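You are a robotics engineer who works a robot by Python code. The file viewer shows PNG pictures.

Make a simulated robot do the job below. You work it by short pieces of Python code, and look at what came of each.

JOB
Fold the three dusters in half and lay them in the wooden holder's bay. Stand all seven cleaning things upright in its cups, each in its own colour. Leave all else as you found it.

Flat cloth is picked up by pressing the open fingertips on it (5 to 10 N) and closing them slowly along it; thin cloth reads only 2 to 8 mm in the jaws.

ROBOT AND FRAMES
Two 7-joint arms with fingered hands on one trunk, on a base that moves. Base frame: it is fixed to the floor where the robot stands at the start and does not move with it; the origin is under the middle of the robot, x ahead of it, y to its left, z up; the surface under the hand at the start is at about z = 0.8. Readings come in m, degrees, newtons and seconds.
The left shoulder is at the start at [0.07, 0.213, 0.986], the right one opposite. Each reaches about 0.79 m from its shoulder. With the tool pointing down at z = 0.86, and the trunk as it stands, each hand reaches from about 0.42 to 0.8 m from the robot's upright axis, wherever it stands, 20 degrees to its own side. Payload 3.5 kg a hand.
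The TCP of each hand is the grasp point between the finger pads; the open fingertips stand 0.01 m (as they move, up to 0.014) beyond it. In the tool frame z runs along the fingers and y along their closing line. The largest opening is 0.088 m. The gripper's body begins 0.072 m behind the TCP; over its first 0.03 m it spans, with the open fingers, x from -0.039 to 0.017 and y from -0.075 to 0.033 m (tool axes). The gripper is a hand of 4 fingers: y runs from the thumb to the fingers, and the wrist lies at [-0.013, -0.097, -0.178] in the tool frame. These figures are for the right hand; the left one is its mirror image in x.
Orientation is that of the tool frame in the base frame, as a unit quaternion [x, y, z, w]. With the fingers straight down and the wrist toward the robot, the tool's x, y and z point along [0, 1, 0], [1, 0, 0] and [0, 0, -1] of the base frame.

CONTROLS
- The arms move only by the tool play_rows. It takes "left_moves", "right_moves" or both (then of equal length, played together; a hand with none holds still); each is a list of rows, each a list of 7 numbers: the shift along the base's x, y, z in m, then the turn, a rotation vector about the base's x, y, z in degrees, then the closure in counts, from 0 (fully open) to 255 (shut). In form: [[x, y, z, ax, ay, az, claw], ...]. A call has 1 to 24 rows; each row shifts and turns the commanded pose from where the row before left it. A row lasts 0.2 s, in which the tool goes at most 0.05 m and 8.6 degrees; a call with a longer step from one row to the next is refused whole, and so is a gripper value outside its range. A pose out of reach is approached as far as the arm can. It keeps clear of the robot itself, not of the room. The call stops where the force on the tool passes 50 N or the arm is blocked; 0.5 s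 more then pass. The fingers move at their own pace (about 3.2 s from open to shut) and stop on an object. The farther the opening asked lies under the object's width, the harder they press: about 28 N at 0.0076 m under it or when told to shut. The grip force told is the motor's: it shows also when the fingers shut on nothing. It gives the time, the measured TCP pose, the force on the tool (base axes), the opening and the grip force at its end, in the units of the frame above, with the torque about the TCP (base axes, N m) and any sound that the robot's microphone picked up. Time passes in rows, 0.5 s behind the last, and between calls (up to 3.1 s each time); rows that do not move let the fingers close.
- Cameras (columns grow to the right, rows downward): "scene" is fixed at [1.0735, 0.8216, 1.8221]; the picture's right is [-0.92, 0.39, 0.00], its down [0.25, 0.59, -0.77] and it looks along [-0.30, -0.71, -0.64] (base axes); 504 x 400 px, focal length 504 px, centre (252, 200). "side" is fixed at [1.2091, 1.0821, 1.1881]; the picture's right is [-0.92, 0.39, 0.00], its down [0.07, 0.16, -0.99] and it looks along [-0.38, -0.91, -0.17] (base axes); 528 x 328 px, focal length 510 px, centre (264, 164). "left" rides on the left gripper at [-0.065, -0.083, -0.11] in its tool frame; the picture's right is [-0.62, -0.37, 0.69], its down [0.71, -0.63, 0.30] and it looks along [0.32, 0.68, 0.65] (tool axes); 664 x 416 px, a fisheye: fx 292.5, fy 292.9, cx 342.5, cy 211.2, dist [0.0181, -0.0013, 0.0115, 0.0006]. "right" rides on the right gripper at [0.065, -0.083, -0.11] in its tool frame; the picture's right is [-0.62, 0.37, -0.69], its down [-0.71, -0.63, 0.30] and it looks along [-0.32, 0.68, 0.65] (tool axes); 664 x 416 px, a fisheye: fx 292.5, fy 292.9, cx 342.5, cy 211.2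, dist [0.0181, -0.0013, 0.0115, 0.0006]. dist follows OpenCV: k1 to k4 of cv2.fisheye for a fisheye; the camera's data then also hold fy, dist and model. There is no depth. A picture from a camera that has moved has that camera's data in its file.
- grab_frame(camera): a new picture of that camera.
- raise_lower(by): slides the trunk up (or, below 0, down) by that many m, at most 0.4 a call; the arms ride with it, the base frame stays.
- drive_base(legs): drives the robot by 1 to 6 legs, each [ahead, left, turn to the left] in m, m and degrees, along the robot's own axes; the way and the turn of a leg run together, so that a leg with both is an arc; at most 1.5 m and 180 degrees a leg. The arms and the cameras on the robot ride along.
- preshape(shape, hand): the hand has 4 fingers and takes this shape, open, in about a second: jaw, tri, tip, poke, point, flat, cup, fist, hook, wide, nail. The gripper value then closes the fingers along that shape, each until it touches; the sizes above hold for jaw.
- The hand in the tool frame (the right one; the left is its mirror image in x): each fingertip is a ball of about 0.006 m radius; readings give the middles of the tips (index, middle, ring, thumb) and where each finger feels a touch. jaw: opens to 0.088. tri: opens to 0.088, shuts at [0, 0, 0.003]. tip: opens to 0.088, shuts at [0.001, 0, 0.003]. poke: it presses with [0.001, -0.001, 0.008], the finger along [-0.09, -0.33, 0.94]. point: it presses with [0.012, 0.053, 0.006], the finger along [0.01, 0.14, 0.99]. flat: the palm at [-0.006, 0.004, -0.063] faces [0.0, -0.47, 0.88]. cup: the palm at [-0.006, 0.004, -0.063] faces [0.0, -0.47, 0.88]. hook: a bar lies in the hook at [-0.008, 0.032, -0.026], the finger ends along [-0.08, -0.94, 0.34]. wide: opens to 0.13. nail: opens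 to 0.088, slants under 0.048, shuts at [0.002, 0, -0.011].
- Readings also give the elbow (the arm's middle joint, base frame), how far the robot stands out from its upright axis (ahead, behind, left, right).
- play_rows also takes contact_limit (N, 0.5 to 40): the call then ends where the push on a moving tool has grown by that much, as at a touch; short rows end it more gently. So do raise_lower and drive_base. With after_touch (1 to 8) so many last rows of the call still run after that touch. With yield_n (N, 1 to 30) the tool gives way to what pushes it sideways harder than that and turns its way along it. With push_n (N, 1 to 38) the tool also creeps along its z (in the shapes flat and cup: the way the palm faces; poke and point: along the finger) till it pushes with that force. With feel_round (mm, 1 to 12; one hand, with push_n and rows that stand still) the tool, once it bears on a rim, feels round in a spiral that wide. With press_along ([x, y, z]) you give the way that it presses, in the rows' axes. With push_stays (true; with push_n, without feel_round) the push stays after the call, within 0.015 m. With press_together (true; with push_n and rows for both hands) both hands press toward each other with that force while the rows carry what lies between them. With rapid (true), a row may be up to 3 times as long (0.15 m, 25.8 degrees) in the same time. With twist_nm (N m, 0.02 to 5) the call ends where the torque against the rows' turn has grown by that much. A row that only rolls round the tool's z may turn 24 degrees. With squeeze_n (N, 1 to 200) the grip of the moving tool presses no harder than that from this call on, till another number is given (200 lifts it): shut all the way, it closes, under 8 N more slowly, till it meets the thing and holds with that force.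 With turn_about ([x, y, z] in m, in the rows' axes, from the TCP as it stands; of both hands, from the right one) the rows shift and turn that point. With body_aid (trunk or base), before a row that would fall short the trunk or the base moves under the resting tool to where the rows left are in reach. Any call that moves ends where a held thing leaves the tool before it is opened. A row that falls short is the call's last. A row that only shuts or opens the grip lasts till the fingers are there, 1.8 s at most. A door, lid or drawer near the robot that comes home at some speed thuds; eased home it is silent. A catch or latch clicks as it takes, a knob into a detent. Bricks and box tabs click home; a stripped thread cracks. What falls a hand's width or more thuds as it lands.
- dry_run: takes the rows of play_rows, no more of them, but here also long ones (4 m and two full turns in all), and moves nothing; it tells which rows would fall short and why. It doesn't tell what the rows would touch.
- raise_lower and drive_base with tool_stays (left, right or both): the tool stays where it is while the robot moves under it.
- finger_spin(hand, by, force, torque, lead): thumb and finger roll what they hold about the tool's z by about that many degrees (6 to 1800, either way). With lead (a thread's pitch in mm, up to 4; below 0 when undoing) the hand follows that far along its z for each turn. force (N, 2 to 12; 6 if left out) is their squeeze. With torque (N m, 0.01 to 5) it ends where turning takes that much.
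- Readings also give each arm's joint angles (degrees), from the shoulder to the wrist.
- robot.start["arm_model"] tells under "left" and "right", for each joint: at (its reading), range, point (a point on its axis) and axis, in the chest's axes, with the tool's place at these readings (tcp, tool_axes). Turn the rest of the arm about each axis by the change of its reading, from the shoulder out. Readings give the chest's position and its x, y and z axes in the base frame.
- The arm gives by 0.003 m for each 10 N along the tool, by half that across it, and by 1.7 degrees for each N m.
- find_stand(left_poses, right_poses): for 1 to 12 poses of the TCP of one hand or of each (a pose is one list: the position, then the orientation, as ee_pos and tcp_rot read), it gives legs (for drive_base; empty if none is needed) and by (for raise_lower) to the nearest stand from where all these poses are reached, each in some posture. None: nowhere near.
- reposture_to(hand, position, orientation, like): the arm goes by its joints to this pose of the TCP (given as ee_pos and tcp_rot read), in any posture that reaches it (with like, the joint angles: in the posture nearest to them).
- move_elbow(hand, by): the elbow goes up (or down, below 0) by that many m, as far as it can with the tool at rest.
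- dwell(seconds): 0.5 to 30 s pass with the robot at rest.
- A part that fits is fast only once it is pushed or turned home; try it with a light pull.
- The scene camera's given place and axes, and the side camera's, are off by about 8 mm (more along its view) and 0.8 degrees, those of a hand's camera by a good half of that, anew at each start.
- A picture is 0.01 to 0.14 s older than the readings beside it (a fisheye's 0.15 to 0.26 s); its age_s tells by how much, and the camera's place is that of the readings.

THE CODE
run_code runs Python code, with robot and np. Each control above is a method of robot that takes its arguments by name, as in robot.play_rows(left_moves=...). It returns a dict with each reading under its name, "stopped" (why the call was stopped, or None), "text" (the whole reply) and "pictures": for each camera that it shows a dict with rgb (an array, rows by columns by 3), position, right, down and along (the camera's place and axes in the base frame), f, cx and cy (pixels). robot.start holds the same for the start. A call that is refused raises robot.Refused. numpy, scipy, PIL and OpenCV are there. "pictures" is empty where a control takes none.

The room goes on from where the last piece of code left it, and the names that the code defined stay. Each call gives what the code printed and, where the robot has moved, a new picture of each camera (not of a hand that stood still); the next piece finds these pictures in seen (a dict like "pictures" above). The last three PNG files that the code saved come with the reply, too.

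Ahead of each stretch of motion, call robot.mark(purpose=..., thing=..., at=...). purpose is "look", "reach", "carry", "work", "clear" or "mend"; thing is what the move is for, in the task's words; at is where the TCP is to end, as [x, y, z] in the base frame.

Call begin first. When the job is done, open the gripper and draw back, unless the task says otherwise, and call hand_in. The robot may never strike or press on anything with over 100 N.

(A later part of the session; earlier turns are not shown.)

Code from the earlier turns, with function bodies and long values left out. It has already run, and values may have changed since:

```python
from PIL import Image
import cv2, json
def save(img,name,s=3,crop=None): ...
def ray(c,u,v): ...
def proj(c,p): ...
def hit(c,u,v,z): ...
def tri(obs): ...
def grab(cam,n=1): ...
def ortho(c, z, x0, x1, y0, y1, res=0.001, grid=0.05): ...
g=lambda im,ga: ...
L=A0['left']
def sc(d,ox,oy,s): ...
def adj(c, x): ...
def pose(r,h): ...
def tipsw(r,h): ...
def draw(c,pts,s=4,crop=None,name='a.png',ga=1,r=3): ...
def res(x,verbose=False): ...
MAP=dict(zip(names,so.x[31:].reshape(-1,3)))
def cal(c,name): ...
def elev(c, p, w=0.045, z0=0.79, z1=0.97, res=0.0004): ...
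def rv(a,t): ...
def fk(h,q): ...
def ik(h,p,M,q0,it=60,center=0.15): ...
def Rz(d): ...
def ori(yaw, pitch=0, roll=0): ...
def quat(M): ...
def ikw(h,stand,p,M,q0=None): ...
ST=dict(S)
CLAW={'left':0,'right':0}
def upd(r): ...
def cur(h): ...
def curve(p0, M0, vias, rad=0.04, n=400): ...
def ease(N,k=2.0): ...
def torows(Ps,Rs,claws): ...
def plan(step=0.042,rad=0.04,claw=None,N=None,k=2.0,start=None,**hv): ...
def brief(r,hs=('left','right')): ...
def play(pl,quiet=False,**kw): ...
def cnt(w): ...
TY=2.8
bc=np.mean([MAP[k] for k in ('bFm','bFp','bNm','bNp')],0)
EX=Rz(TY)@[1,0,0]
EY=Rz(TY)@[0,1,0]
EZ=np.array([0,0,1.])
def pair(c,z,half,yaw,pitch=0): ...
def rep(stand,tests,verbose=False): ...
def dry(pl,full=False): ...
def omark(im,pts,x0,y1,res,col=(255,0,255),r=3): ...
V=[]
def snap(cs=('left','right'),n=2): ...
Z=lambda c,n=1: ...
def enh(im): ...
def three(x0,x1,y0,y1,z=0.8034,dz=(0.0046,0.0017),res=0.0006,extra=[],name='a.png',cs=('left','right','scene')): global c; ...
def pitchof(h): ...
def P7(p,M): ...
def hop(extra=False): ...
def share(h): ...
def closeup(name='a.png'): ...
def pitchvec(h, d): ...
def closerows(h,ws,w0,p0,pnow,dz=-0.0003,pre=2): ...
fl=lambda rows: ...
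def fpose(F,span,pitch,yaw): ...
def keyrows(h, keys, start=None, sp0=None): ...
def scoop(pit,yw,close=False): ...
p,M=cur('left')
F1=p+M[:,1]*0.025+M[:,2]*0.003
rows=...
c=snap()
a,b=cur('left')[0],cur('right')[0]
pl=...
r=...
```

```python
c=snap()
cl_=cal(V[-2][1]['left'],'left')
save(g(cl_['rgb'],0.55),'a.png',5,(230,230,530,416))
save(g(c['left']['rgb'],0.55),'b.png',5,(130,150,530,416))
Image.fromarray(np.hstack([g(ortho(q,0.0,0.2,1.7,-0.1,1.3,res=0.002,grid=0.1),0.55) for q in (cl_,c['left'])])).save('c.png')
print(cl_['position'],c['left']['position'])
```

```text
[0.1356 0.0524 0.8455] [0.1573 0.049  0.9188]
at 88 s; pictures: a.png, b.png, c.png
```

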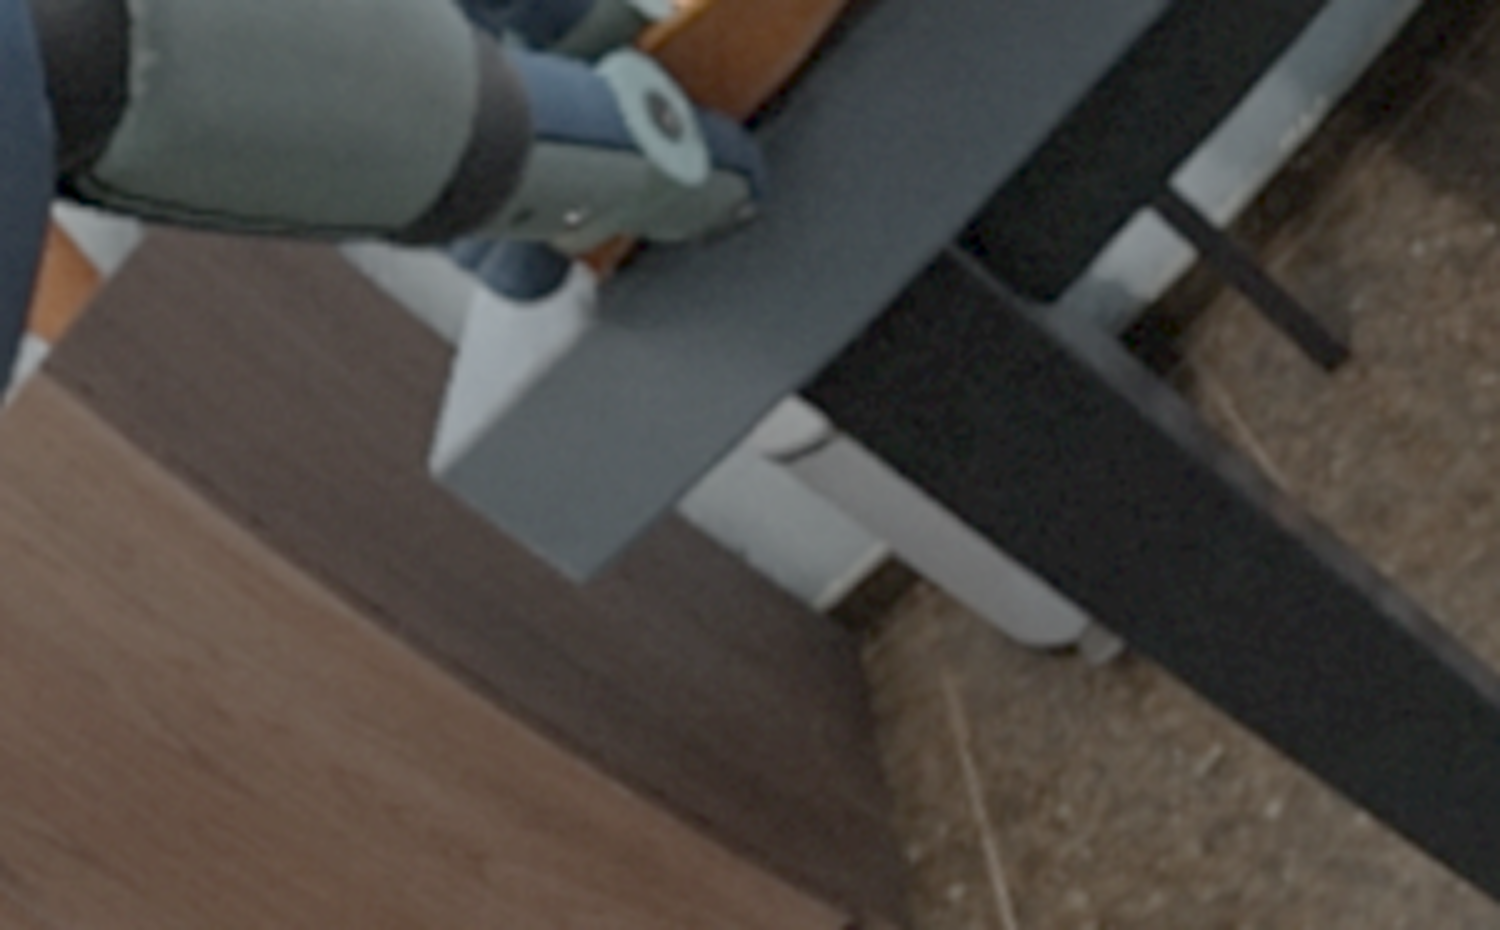

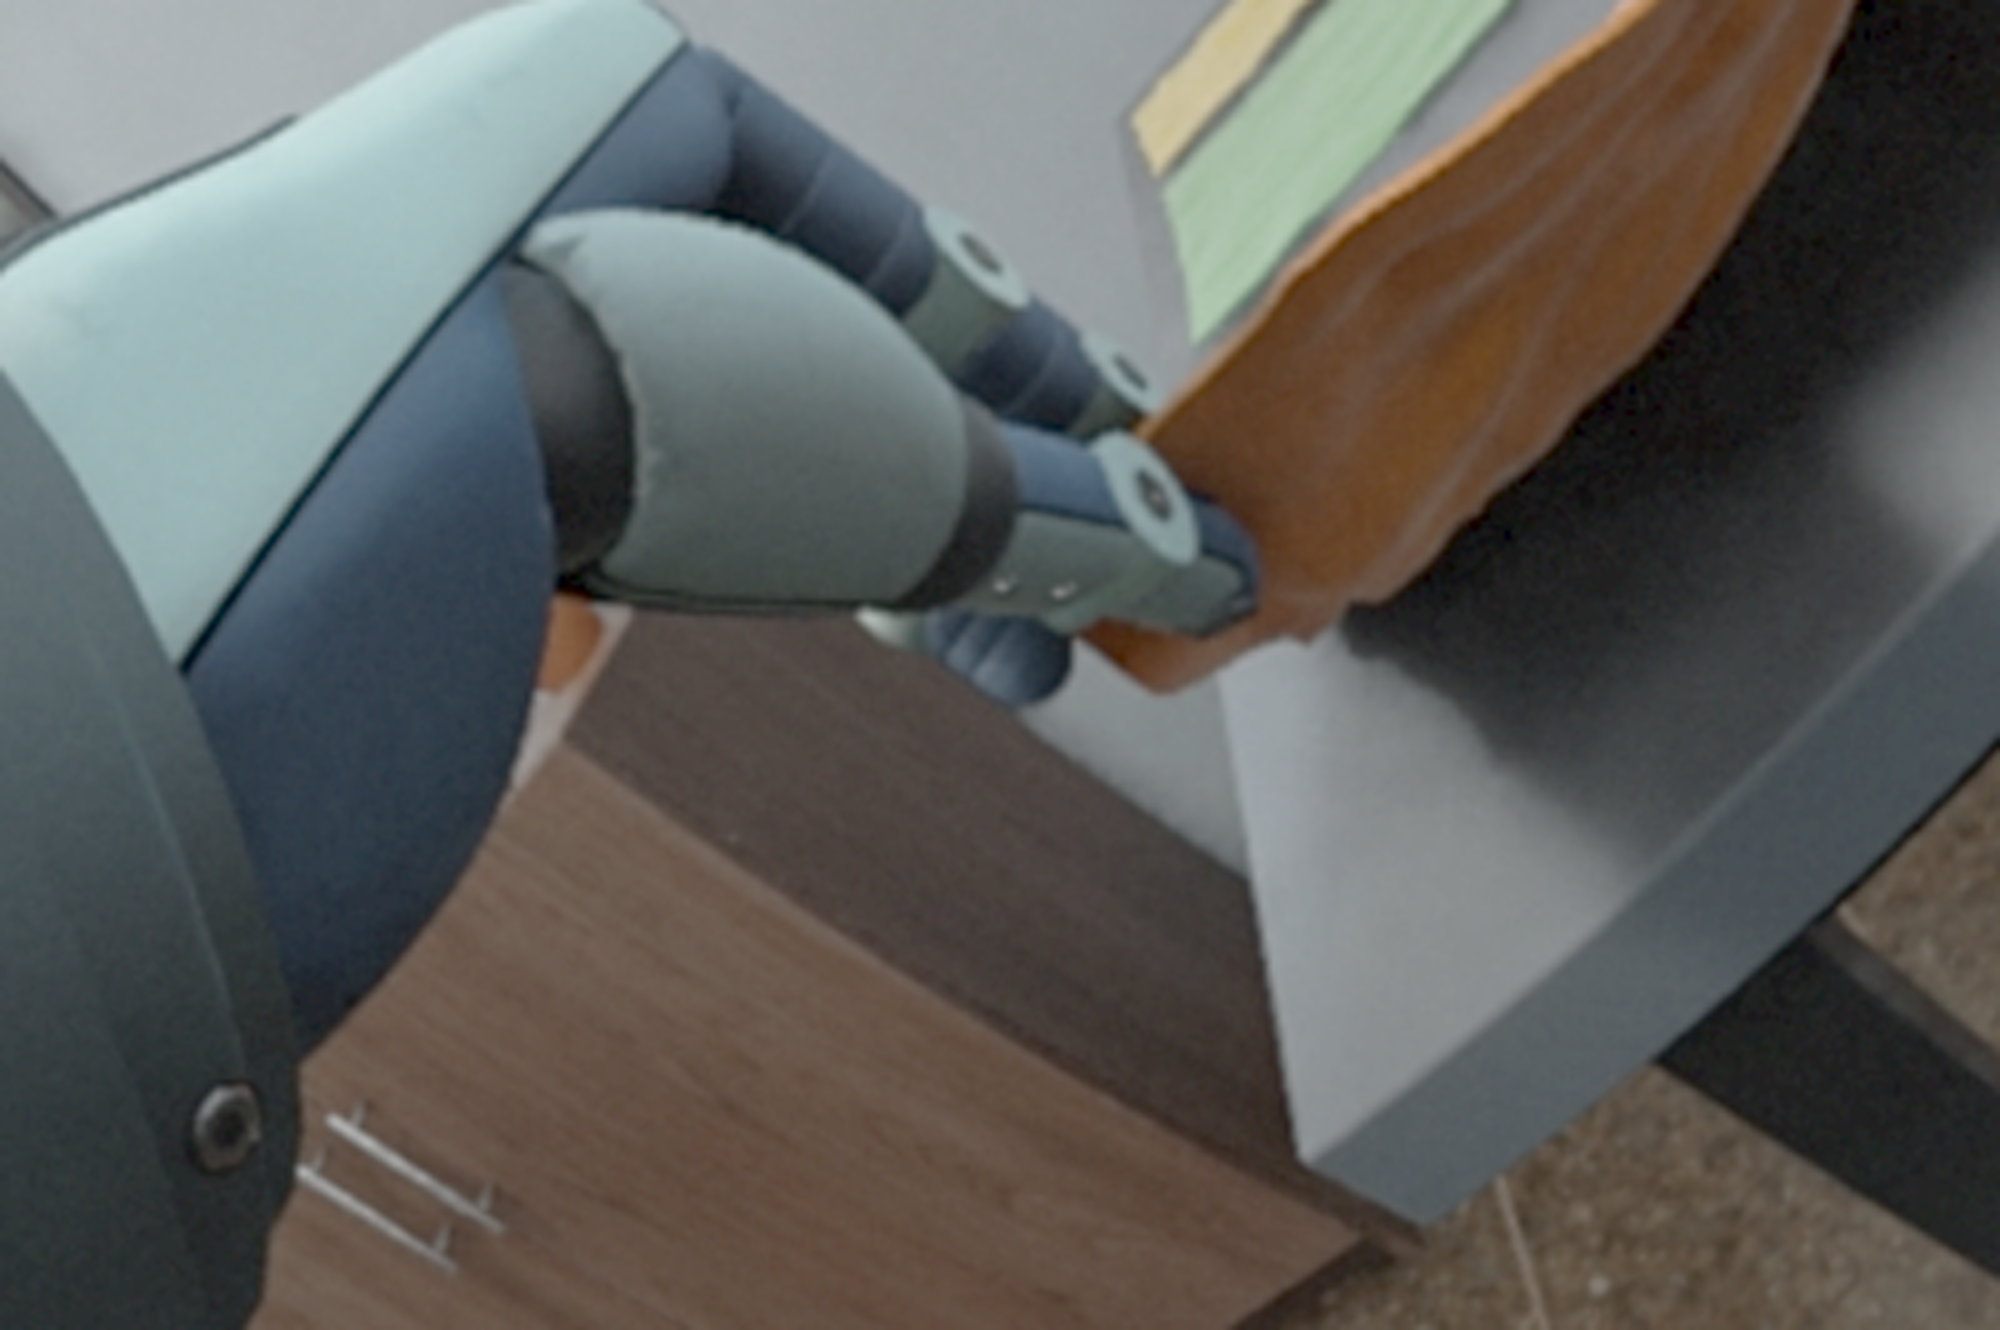

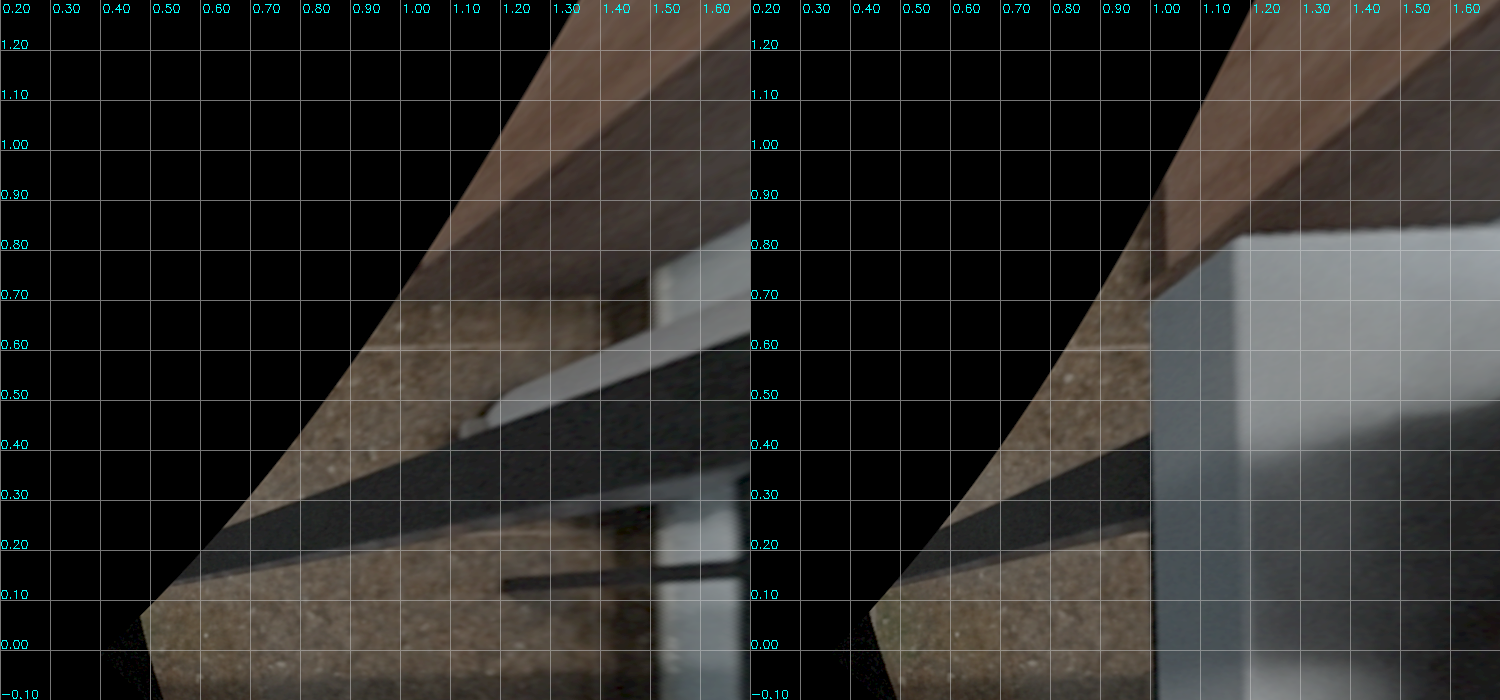

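```python
def bay(u,v,z): return np.array([bc[0],bc[1],0])+EX*u+EY*v+EZ*z
def duo(c,yaw,pitch,half=0.092,toe=3):
    l=Rz(yaw)@[0,1,0];c=np.array(c,float)
    return {'left':(c+l*half,ori(yaw-toe,pitch)),'right':(c-l*half,ori(yaw+toe,pitch))}
YB=-90+TY
def laytests(p1=20,p2=28,p3=18): return dict(c=duo(bay(0,0.17,1.075),YB,p1),p1=duo(bay(0,0.06,1.04),YB,p1),p2=duo(bay(0,-0.09,0.90),YB,p2),p3=duo(bay(0,0.03,0.84),YB,p3))
for st in [(0.80,0.37,-70,1.157),(0.80,0.37,-62,1.157),(0.80,0.33,-65,1.157),(0.81,0.33,-70,1.157),(0.78,0.33,-60,1.157),(0.81,0.36,-66,1.157)]:
    rep(st,laytests())
rep((0.81,0.35,-65,1.157),laytests(),True)
```

```text
(0.8, 0.37, -70, 1.157) cl:13 cr:7 p1l:36 p1r:12 p2l:39 p2r:17 p3l:49 p3r:14
(0.8, 0.37, -62, 1.157) cl:19 cr:11 p1l:44 p1r:16 p2l:27 p2r:21 p3l:40 p3r:16
(0.8, 0.33, -65, 1.157) cl:9 cr:6 p1l:31 p1r:11 p2l:38 p2r:19 p3l:48 p3r:10
(0.81, 0.33, -70, 1.157) cl:4 cr:5 p1l:26 p1r:10 p2l:44 p2r:18 p3l:44 p3r:9
(0.78, 0.33, -60, 1.157) cl:15 cr:6 p1l:38 p1r:12 p2l:32 p2r:19 p3l:43 p3r:10
(0.81, 0.36, -66, 1.157) cl:13 cr:9 p1l:36 p1r:14 p2l:34 p2r:20 p3l:45 p3r:14
c left [138.  58.  58. 132.  42.  18. -44.] 0.0 elbow [1.3  0.36 1.28]
c right [157. -14.  66. 126.  73.  -5.  56.] 0.0 elbow [0.78 0.13 1.41]
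p1 left [128.  38.  49. 109.  24.  16. -47.] 0.0 elbow [1.27 0.26 1.3 ]
p1 right [143.  -8.  48. 113.  66.  10.  41.] 0.0 elbow [0.79 0.05 1.38]
p2 left [ 97.  12.  40.  61.  -5.  13. -51.] 0.0 elbow [1.2  0.13 1.17]
p2 right [106.  -2.  37.  80.  56.  38.  17.] 0.0 elbow [ 0.79 -0.05  1.22]
p3 left [103.  22.  33.  90.  -4.  25. -53.] 0.0 elbow [1.24 0.17 1.2 ]
p3 right [104.  -9.  40.  95.  69.  35.  39.] 0.0 elbow [ 0.83 -0.03  1.21]
(0.81, 0.35, -65, 1.157) cl:12 cr:9 p1l:35 p1r:14 p2l:35 p2r:20 p3l:45 p3r:13
at 88 s; pictures: none, as the robot has not moved
```

```python
SB=(0.80,0.38,-64.0)
def rel(stand,p,M,now=None):
    # the pose that, carried from the present stand to 'stand', becomes (p,M)
    x,y,hd=now or ST['robot x, y, heading'];B=Rz(hd-stand[2])
    return B@(np.array(p)-[stand[0],stand[1],0])+[x,y,0],B@M
tgt={h:rel(SB,*v) for h,v in duo(bay(0,0.17,1.075),YB,20).items()}
print({h:v[0] for h,v in tgt.items()})
a,b=cur('left')[0],cur('right')[0]
pl=plan(left=[([0.335,0.098,0.97],ori(-4,27)),tgt['left']],right=[([0.335,-0.084,0.97],ori(4,18)),tgt['right']],step=0.03,rad=0.05)
r=dry(pl);print(len(pl['left_moves']))
if 'every row' in r['text']: r=play(pl)
```

```text
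{'left': array([0.3503, 0.136 , 1.075 ]), 'right': array([ 0.2775, -0.033 ,  1.075 ])}
left hand would fall short: row 6, 7, 8, 9, 10 (row 6: joint 3, 7 at its end (1 is at the shoulder); short by 0.013 m and 3.0 degrees; another posture of the arm reaches the last pose; with body_aid the robot looks for a place from which the rows are in reach)
10
at 88 s; pictures: scene, side
```

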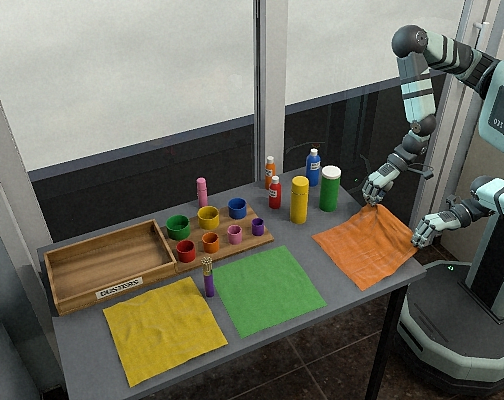

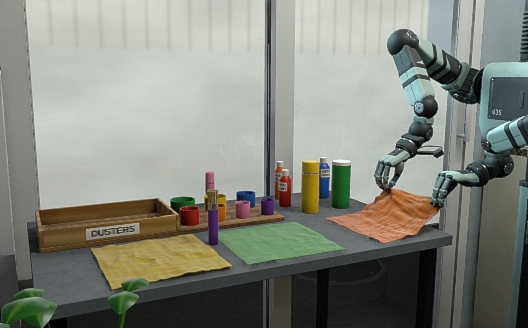

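```python
print(ST['left_elbow'],ST['right_elbow'])
cands={}
for nm,(vx,vz,vp,vy) in dict(a=(0.36,0.93,15,-2),b=(0.38,0.95,10,0),c=(0.40,0.96,15,0),d=(0.35,0.90,5,0),e=(0.42,0.98,20,0)).items():
    for v in (0.17,0.12):
        tg={h:rel(SB,*q) for h,q in duo(bay(0,v,1.075),YB,20 if v==0.12 else 15).items()}
        pl=plan(left=[([vx,0.098,vz],ori(vy,vp)),tg['left']],right=[([vx,-0.084,vz],ori(4,vp)),tg['right']],step=0.03,rad=0.05)
        cands[nm,v]=pl;print(nm,v,end=' ');dry(pl)
```

```text
[0.1652, 0.338, 1.1079] [0.168, -0.2229, 1.2869]
a 0.17 every row is in reach
a 0.12 every row is in reach
b 0.17 left hand would fall short: row 7, 8, 9, 10, 11, 12 (row 7: joint 3, 7 at its end (1 is at the shoulder); short by 0.011 m and 3.0 degrees; another posture of the arm reaches the last pose; with body_aid the robot looks for a place from which the rows are in reach)
b 0.12 every row is in reach
c 0.17 every row is in reach
c 0.12 every row is in reach
d 0.17 left hand would fall short: row 8, 9, 10, 11, 12, 13, 14 (row 8: joint 3, 7 at its end (1 is at the shoulder); short by 0.006 m and 1.0 degrees; another posture of the arm reaches the last pose; with body_aid the robot looks for a place from which the rows are in reach)
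d 0.12 every row is in reach
e 0.17 every row is in reach
e 0.12 every row is in reach
at 88 s; pictures: scene, side
```

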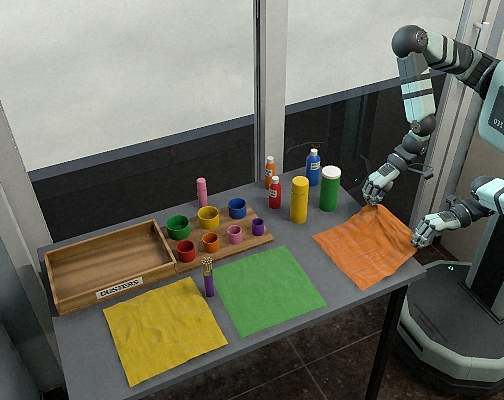

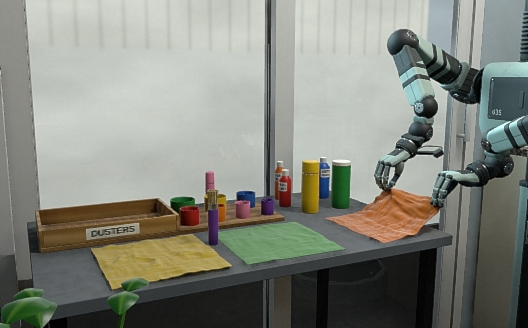

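```python
robot.mark(purpose='carry',thing='orange duster',at=[0.36,0.033,1.075])
r=play(cands['a',0.12]);print(r['left_elbow'],r['right_elbow'],r['stands out'])
```

```text
t 91.4 stopped None base [-0.1683, -0.0003, -0.1] chest z 1.1577
left [0.3958, 0.1167, 1.075] F [0.1, -0.5, -0.8] T [-0.04, -0.04, 0.01] w 0.0 gf 14.5 q [100.0, 49.4, 99.9, 112.2, 56.7, 21.1, -58.2]
right [0.3232, -0.0518, 1.0756] F [-0.1, 0.2, -0.3] T [0.0, -0.03, 0.01] w 0.0024 gf 14.1 q [149.9, -8.2, 54.1, 117.2, 69.4, 3.3, 43.5]
  left joints allow a turn about the tool's z of : [200.0, -130.0]
  right joints allow a turn about the tool's z of : [20.0, -200.0]
[0.1109, 0.4181, 1.2] [0.0599, -0.1481, 1.3989] [0.6, 0.26, 0.49, 0.27]
at 91 s; pictures: scene, right, left, side
```

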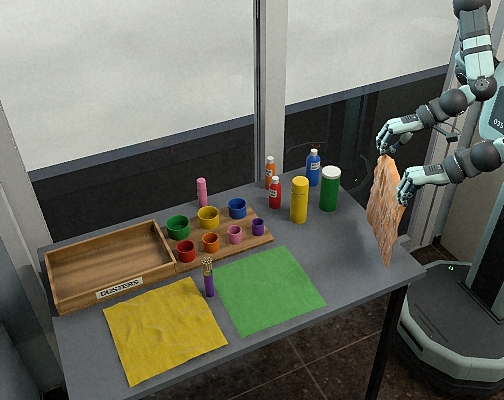

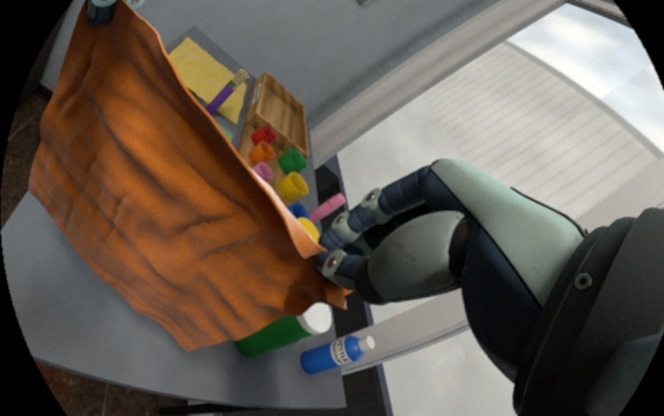

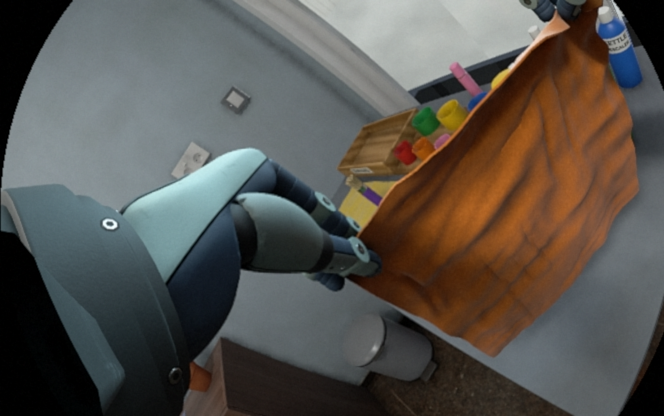

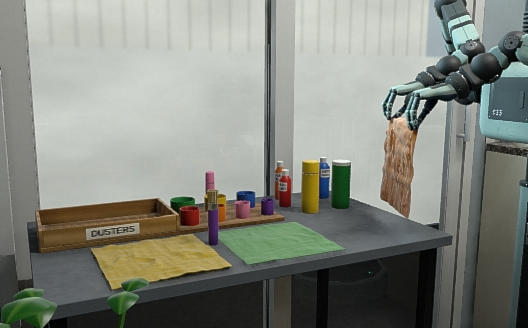

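```python
c=snap(('left','right','scene','side'),3)
def planeview(cam,o,ax,ay,w0,w1,h0,h1,res=0.0006,grid=0.02,pts=[]):
    s=np.arange(w0,w1,res);t=np.arange(h1,h0,-res);Sg,T=np.meshgrid(s,t)
    P=np.array(o)+Sg[...,None]*np.array(ax)+T[...,None]*np.array(ay)
    uv=proj(cam,P).astype(np.float32);im=cv2.remap(cam['rgb'],uv[...,0]-0.5,uv[...,1]-0.5,cv2.INTER_CUBIC)
    ov=im.copy()
    for x in np.arange(np.ceil(w0/grid-1e-9)*grid,w1,grid): i=int(round((x-w0)/res));cv2.line(ov,(i,0),(i,im.shape[0]),(255,255,255),1)
    for y in np.arange(np.ceil(h0/grid-1e-9)*grid,h1,grid): j=int(round((h1-y)/res));cv2.line(ov,(0,j),(im.shape[1],j),(255,255,255),1)
    im=cv2.addWeighted(im,0.8,ov,0.2,0)
    for k,x in enumerate(np.arange(np.ceil(w0/grid-1e-9)*grid,w1,grid)):
        if round(x/grid)%2==0: cv2.putText(im,'%d'%round(x*1000),(int(round((x-w0)/res))+1,12),0,0.4,(0,255,255),1)
    for y in np.arange(np.ceil(h0/grid-1e-9)*grid,h1,grid): cv2.putText(im,'%d'%round(y*1000),(0,int(round((h1-y)/res))-2),0,0.4,(0,255,255),1)
    for p in pts:
        q=np.array(p)-o;cv2.circle(im,(int(round((q@ax-w0)/res)),int(round((h1-q@ay)/res))),3,(255,0,255),-1)
    return im
a,b=cur('left')[0],cur('right')[0];mid=(a+b)/2;lt=(a-b)/np.linalg.norm(a-b);fw=np.cross(lt,EZ)
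Image.fromarray(np.hstack([planeview(c[k],mid+fw*0.008,lt,EZ,-0.16,0.16,-0.28,0.04,pts=[a,b]) for k in ('left','right','scene')])).save('a.png')
save(c['side']['rgb'],'b.png',5,(330,90,500,260))
save(c['scene']['rgb'],'c.png',5,(310,110,480,300))
```

```text
at 94 s; pictures: a.png, b.png, c.png
```

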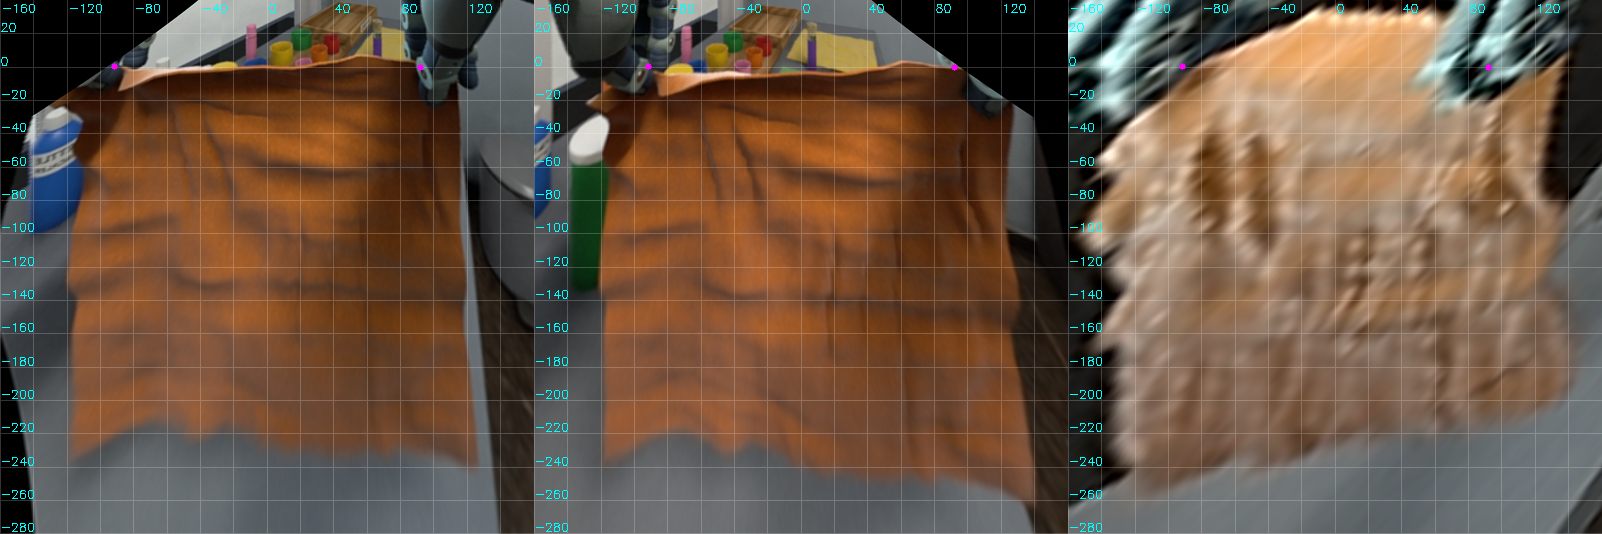

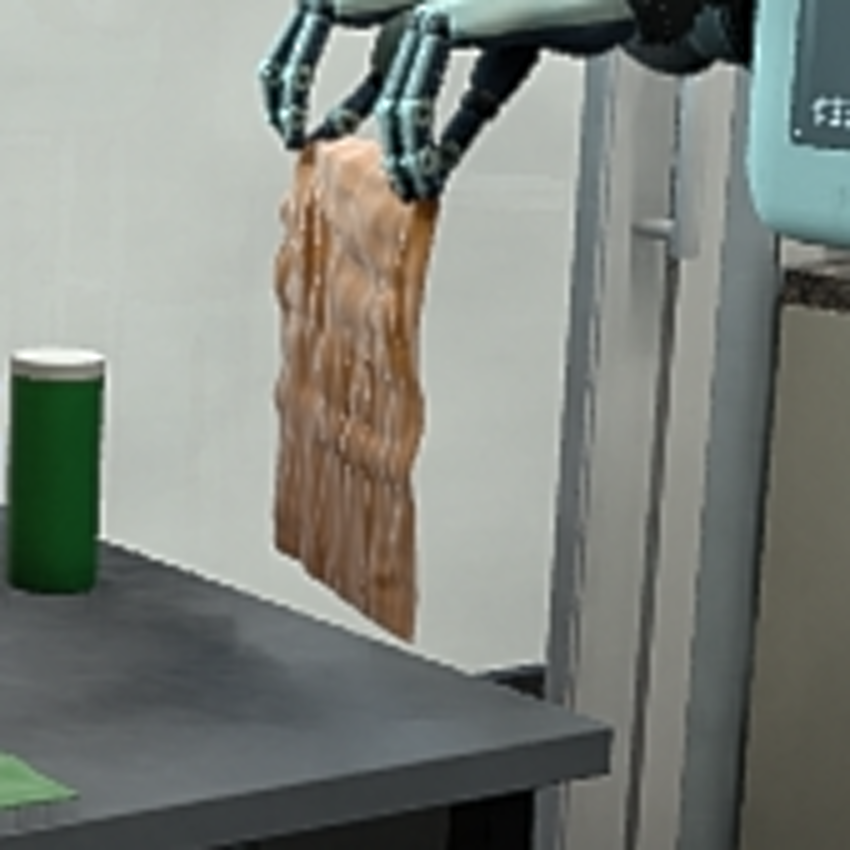

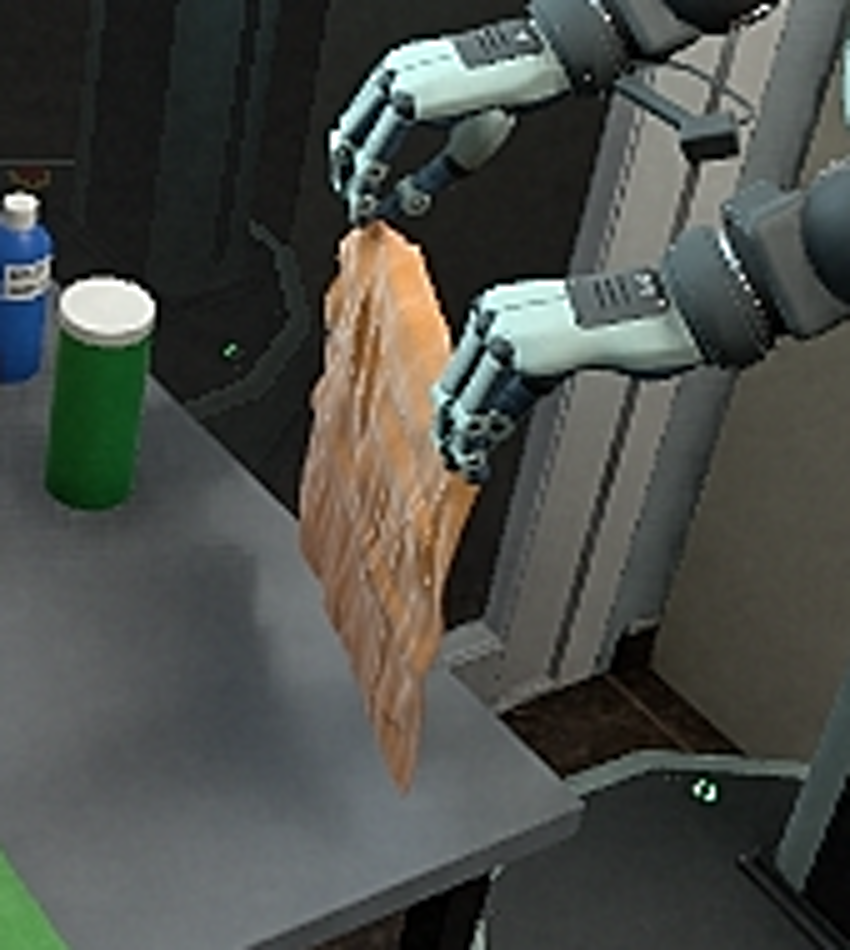

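```python
robot.mark(purpose='carry',thing='orange duster to the bay',at=[1.06,-0.08,1.075])
b0=np.array(ST['robot x, y, heading'])
r=upd(robot.drive_base(legs=[[0.30,0.55,-15]]));brief(r)
print(np.array(r['robot x, y, heading'])-b0)
```

```text
t 98.2 stopped None base [0.2009, 0.5013, -14.6] chest z 1.1578
left [0.7756, 0.4744, 1.0745] F [-0.4, -0.7, -0.9] T [-0.05, -0.06, 0.04] w 0.0 gf 14.2 q [100.2, 49.3, 99.8, 112.1, 57.0, 21.1, -58.2]
right [0.6627, 0.3285, 1.0754] F [-0.3, 0.3, 0.0] T [0.0, -0.01, 0.03] w 0.0024 gf 14.0 q [149.9, -8.2, 54.0, 117.2, 69.4, 3.4, 43.4]
[  0.3692   0.5016 -14.5   ]
at 98 s; pictures: scene, right, left, side
```

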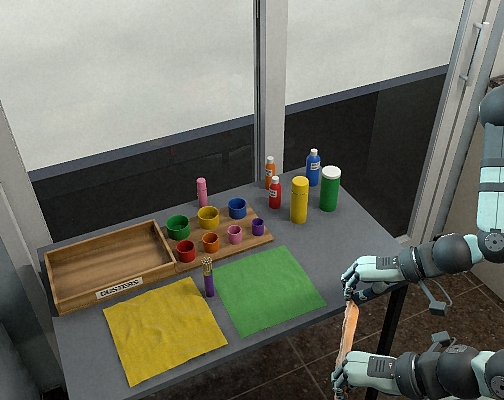

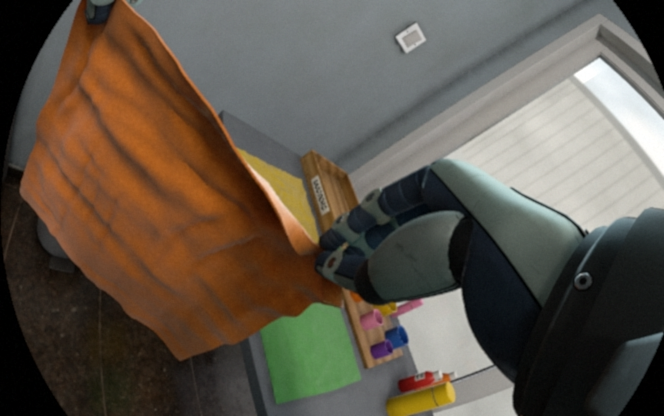

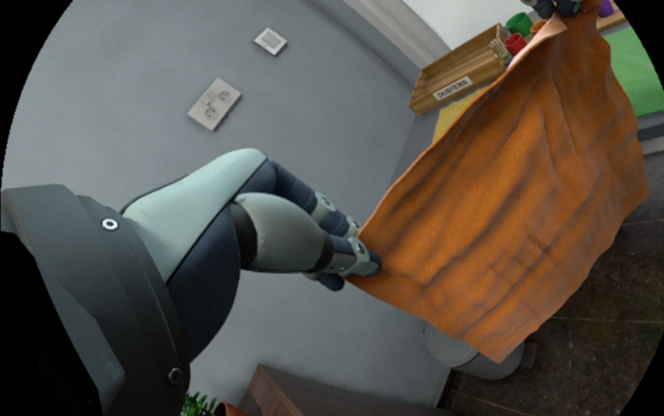

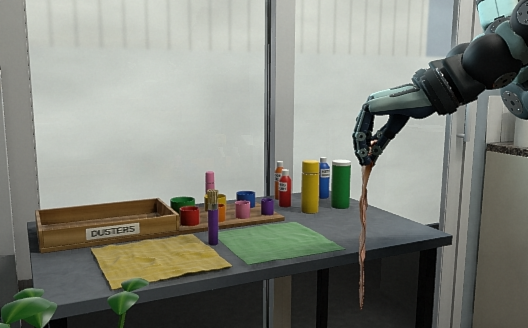

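```python
def leg(a,b):
    th=np.radians(b[2]-a[2]);d=Rz(-a[2])[:2,:2]@(np.array(b[:2])-a[:2])
    if abs(th)<1e-6: return [float(d[0]),float(d[1]),0.0]
    Vm=np.array([[np.sin(th),-(1-np.cos(th))],[1-np.cos(th),np.sin(th)]])/th
    v=np.linalg.solve(Vm,d);return [float(v[0]),float(v[1]),float(b[2]-a[2])]
def along(a,lg,t):
    th=np.radians(lg[2])*t
    Vm=np.array([[np.sin(th),-(1-np.cos(th))],[1-np.cos(th),np.sin(th)]])/th if abs(th)>1e-6 else np.eye(2)
    p=np.array(a[:2])+Rz(a[2])[:2,:2]@Vm@np.array(lg[:2])*t;return np.r_[p,a[2]+lg[2]*t]
def trace(stands,pts,n=4):
    a0=np.array(ST['robot x, y, heading']);a=a0;legs=[]
    loc=[Rz(-a0[2])@(np.array(p)-[a0[0],a0[1],0]) for p in pts]
    for s in stands:
        lg=leg(a,np.array(s));legs.append(lg)
        for t in np.linspace(0,1,n+1)[1:]:
            b=along(a,lg,t);print(b.round(2),'cab %.2f ped %.2f leg %.2f'%tuple(np.hypot(*(b[:2]-q)) for q in ([0.98,0.70],[1.11,0.43],[0.36,0.12])),*[(Rz(b[2])@l+[b[0],b[1],0]).round(2)[:2] for l in loc])
        a=np.array(s)
    return legs
cprev=c;c=snap(('left','right'),2)
print('switch',tri([(cprev['left'],236,99),(c['left'],270,42),(c['right'],411,38)]))
print('socket',tri([(L,163,33),(cprev['left'],190,161),(c['left'],214,105)]))
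a,b=cur('left')[0],cur('right')[0]
legs=trace([(0.62,0.48,-54),(0.785,0.385,-64)],[ST['left_elbow'],a,b+(b-a)*0.17])
print(legs)
```

```text
switch (array([ 1.4434, -0.1448,  1.293 ]), [array([-0.1,  0.2]), array([-0.8,  0.7]), array([0.5, 1.1])])
socket (array([1.4355, 0.158 , 1.2996]), [array([ 0.4, -0.5]), array([0.6, 1. ]), array([-1.2, -1. ])])
[  0.31   0.52 -24.45] cab 0.70 ped 0.81 leg 0.41 [0.73 0.79] [0.87 0.4 ] [0.71 0.25]
[  0.41   0.53 -34.3 ] cab 0.59 ped 0.70 leg 0.41 [0.88 0.72] [0.94 0.31] [0.76 0.19]
[  0.52   0.51 -44.15] cab 0.50 ped 0.60 leg 0.42 [1.01 0.62] [1.   0.21] [0.81 0.12]
[  0.62   0.48 -54.  ] cab 0.42 ped 0.49 leg 0.44 [1.12 0.5 ] [1.05 0.09] [0.84 0.05]
[  0.66   0.46 -56.5 ] cab 0.40 ped 0.45 leg 0.45 [1.16 0.46] [1.07 0.06] [0.86 0.02]
[  0.7    0.44 -59.  ] cab 0.38 ped 0.41 leg 0.47 [1.21 0.41] [1.1  0.01] [ 0.88 -0.01]
[  0.75   0.41 -61.5 ] cab 0.37 ped 0.37 leg 0.48 [1.25 0.37] [ 1.12 -0.03] [ 0.9  -0.05]
[  0.78   0.38 -64.  ] cab 0.37 ped 0.33 leg 0.50 [1.28 0.32] [ 1.14 -0.07] [ 0.92 -0.08]
[[0.3653775595703025, 0.22294469685564414, -39.4], [0.1666235806021966, 0.092621501589548, -10.0]]
at 100 s; pictures: none, as the robot has not moved
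```

```python
legs=trace([(0.67,0.47,-45),(0.797,0.385,-64)],[ST['left_elbow'],a,b+(b-a)*0.17])
robot.mark(purpose='carry',thing='orange duster to the bay',at=[1.06,-0.075,1.075])
r=upd(robot.drive_base(legs=legs));brief(r);print(r['left_elbow'],r['right_elbow'])
```

```text
[  0.32   0.52 -22.2 ] cab 0.69 ped 0.80 leg 0.40 [0.73 0.8 ] [0.88 0.41] [0.73 0.26]
[  0.44   0.52 -29.8 ] cab 0.57 ped 0.68 leg 0.40 [0.89 0.74] [0.99 0.34] [0.81 0.21]
[  0.56   0.5  -37.4 ] cab 0.47 ped 0.56 leg 0.43 [1.03 0.66] [1.07 0.25] [0.89 0.15]
[  0.67   0.47 -45.  ] cab 0.39 ped 0.44 leg 0.47 [1.16 0.57] [1.15 0.16] [0.95 0.08]
[  0.7    0.45 -49.75] cab 0.37 ped 0.41 leg 0.48 [1.2  0.51] [1.16 0.1 ] [0.95 0.04]
[  0.74   0.43 -54.5 ] cab 0.36 ped 0.37 leg 0.49 [1.24 0.45] [1.16 0.04] [ 0.95 -0.  ]
[  0.77   0.41 -59.25] cab 0.36 ped 0.34 leg 0.50 [1.27 0.39] [ 1.16 -0.01] [ 0.94 -0.04]
[  0.8    0.38 -64.  ] cab 0.36 ped 0.32 leg 0.51 [1.29 0.32] [ 1.15 -0.07] [ 0.94 -0.08]
t 108.4 stopped stopped in leg 2: the robot was blocked (the scanner: something stands in the base's way); the commanded pose is now the measured one base [0.7895, 0.3918, -61.8] chest z 1.1578
left [1.1565, -0.0497, 1.0752] F [-0.5, 0.2, -0.7] T [-0.09, 0.01, 0.02] w 0.0 gf 14.4 q [100.2, 49.2, 99.8, 112.1, 57.0, 21.1, -58.2]
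right [0.9729, -0.0664, 1.0754] F [0.2, 0.0, 0.0] T [0.02, 0.0, 0.0] w 0.0024 gf 13.5 q [149.8, -8.2, 54.0, 117.2, 69.4, 3.4, 43.5]
  stops so far : 1
  stopped in leg 2 : the robot was blocked (the scanner: something stands in the base's way); the commanded pose is now the measured one
[1.2862, 0.3428, 1.2009] [0.7641, 0.1199, 1.3989]
at 108 s; pictures: scene, right, left, side
```

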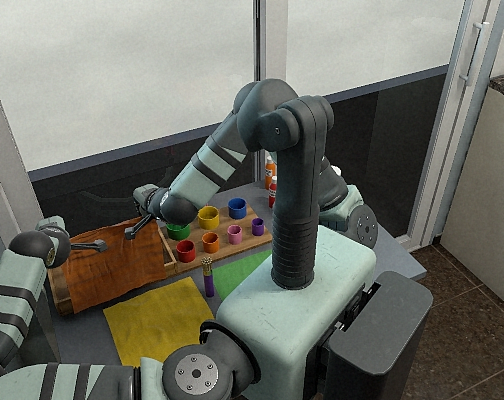

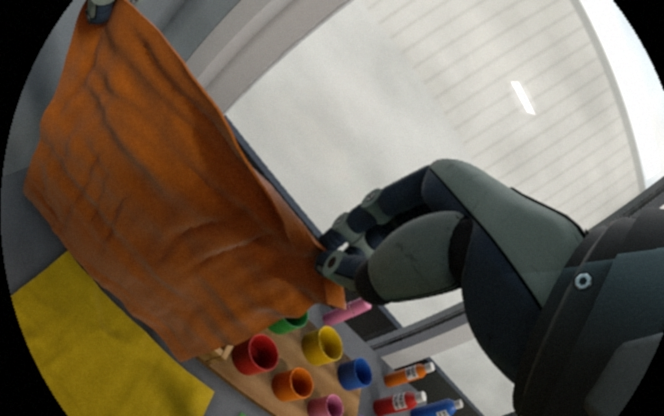

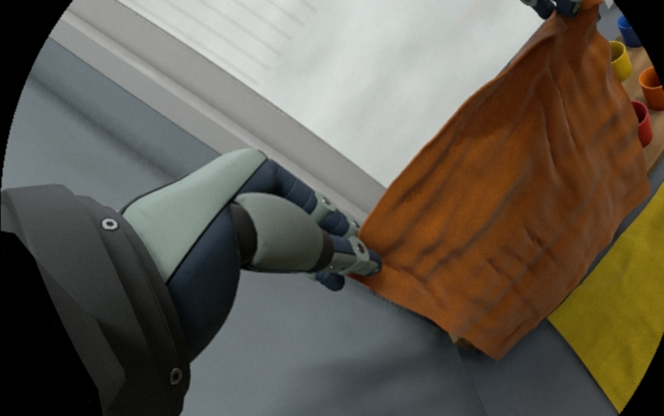

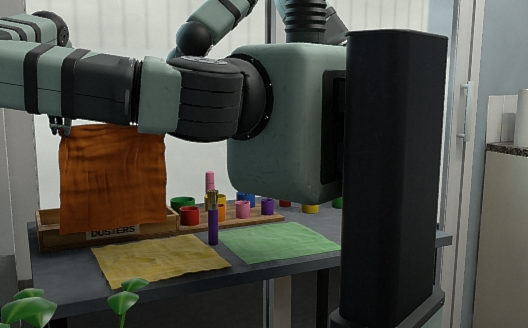

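```python
c=snap(('left','right','scene','side'),3)
pts=[MAP[k] for k in MAP if k[0] in 'CTby']+list(tipsw(ST,'left'))+list(tipsw(ST,'right'))
draw(c['right'],pts,4,(0,220,480,416),'a.png',0.7)
draw(c['scene'],pts,6,(20,170,290,340),'b.png',0.8)
draw(c['side'],pts,6,(20,100,290,290),'c.png',0.8)
def duov(seq,half=0.092):
    d=[duo(bay(*s[:3]),YB,s[3],half) for s in seq];return {h:[q[h] for q in d] for h in ('left','right')}
dry(plan(**duov([(0,0.06,1.05,20),(0,-0.095,0.90,28),(0,0.03,0.84,18)]),rad=0.02))
```

```text
every row is in reach
at 108 s; pictures: scene, side, a.png, b.png, c.png
```

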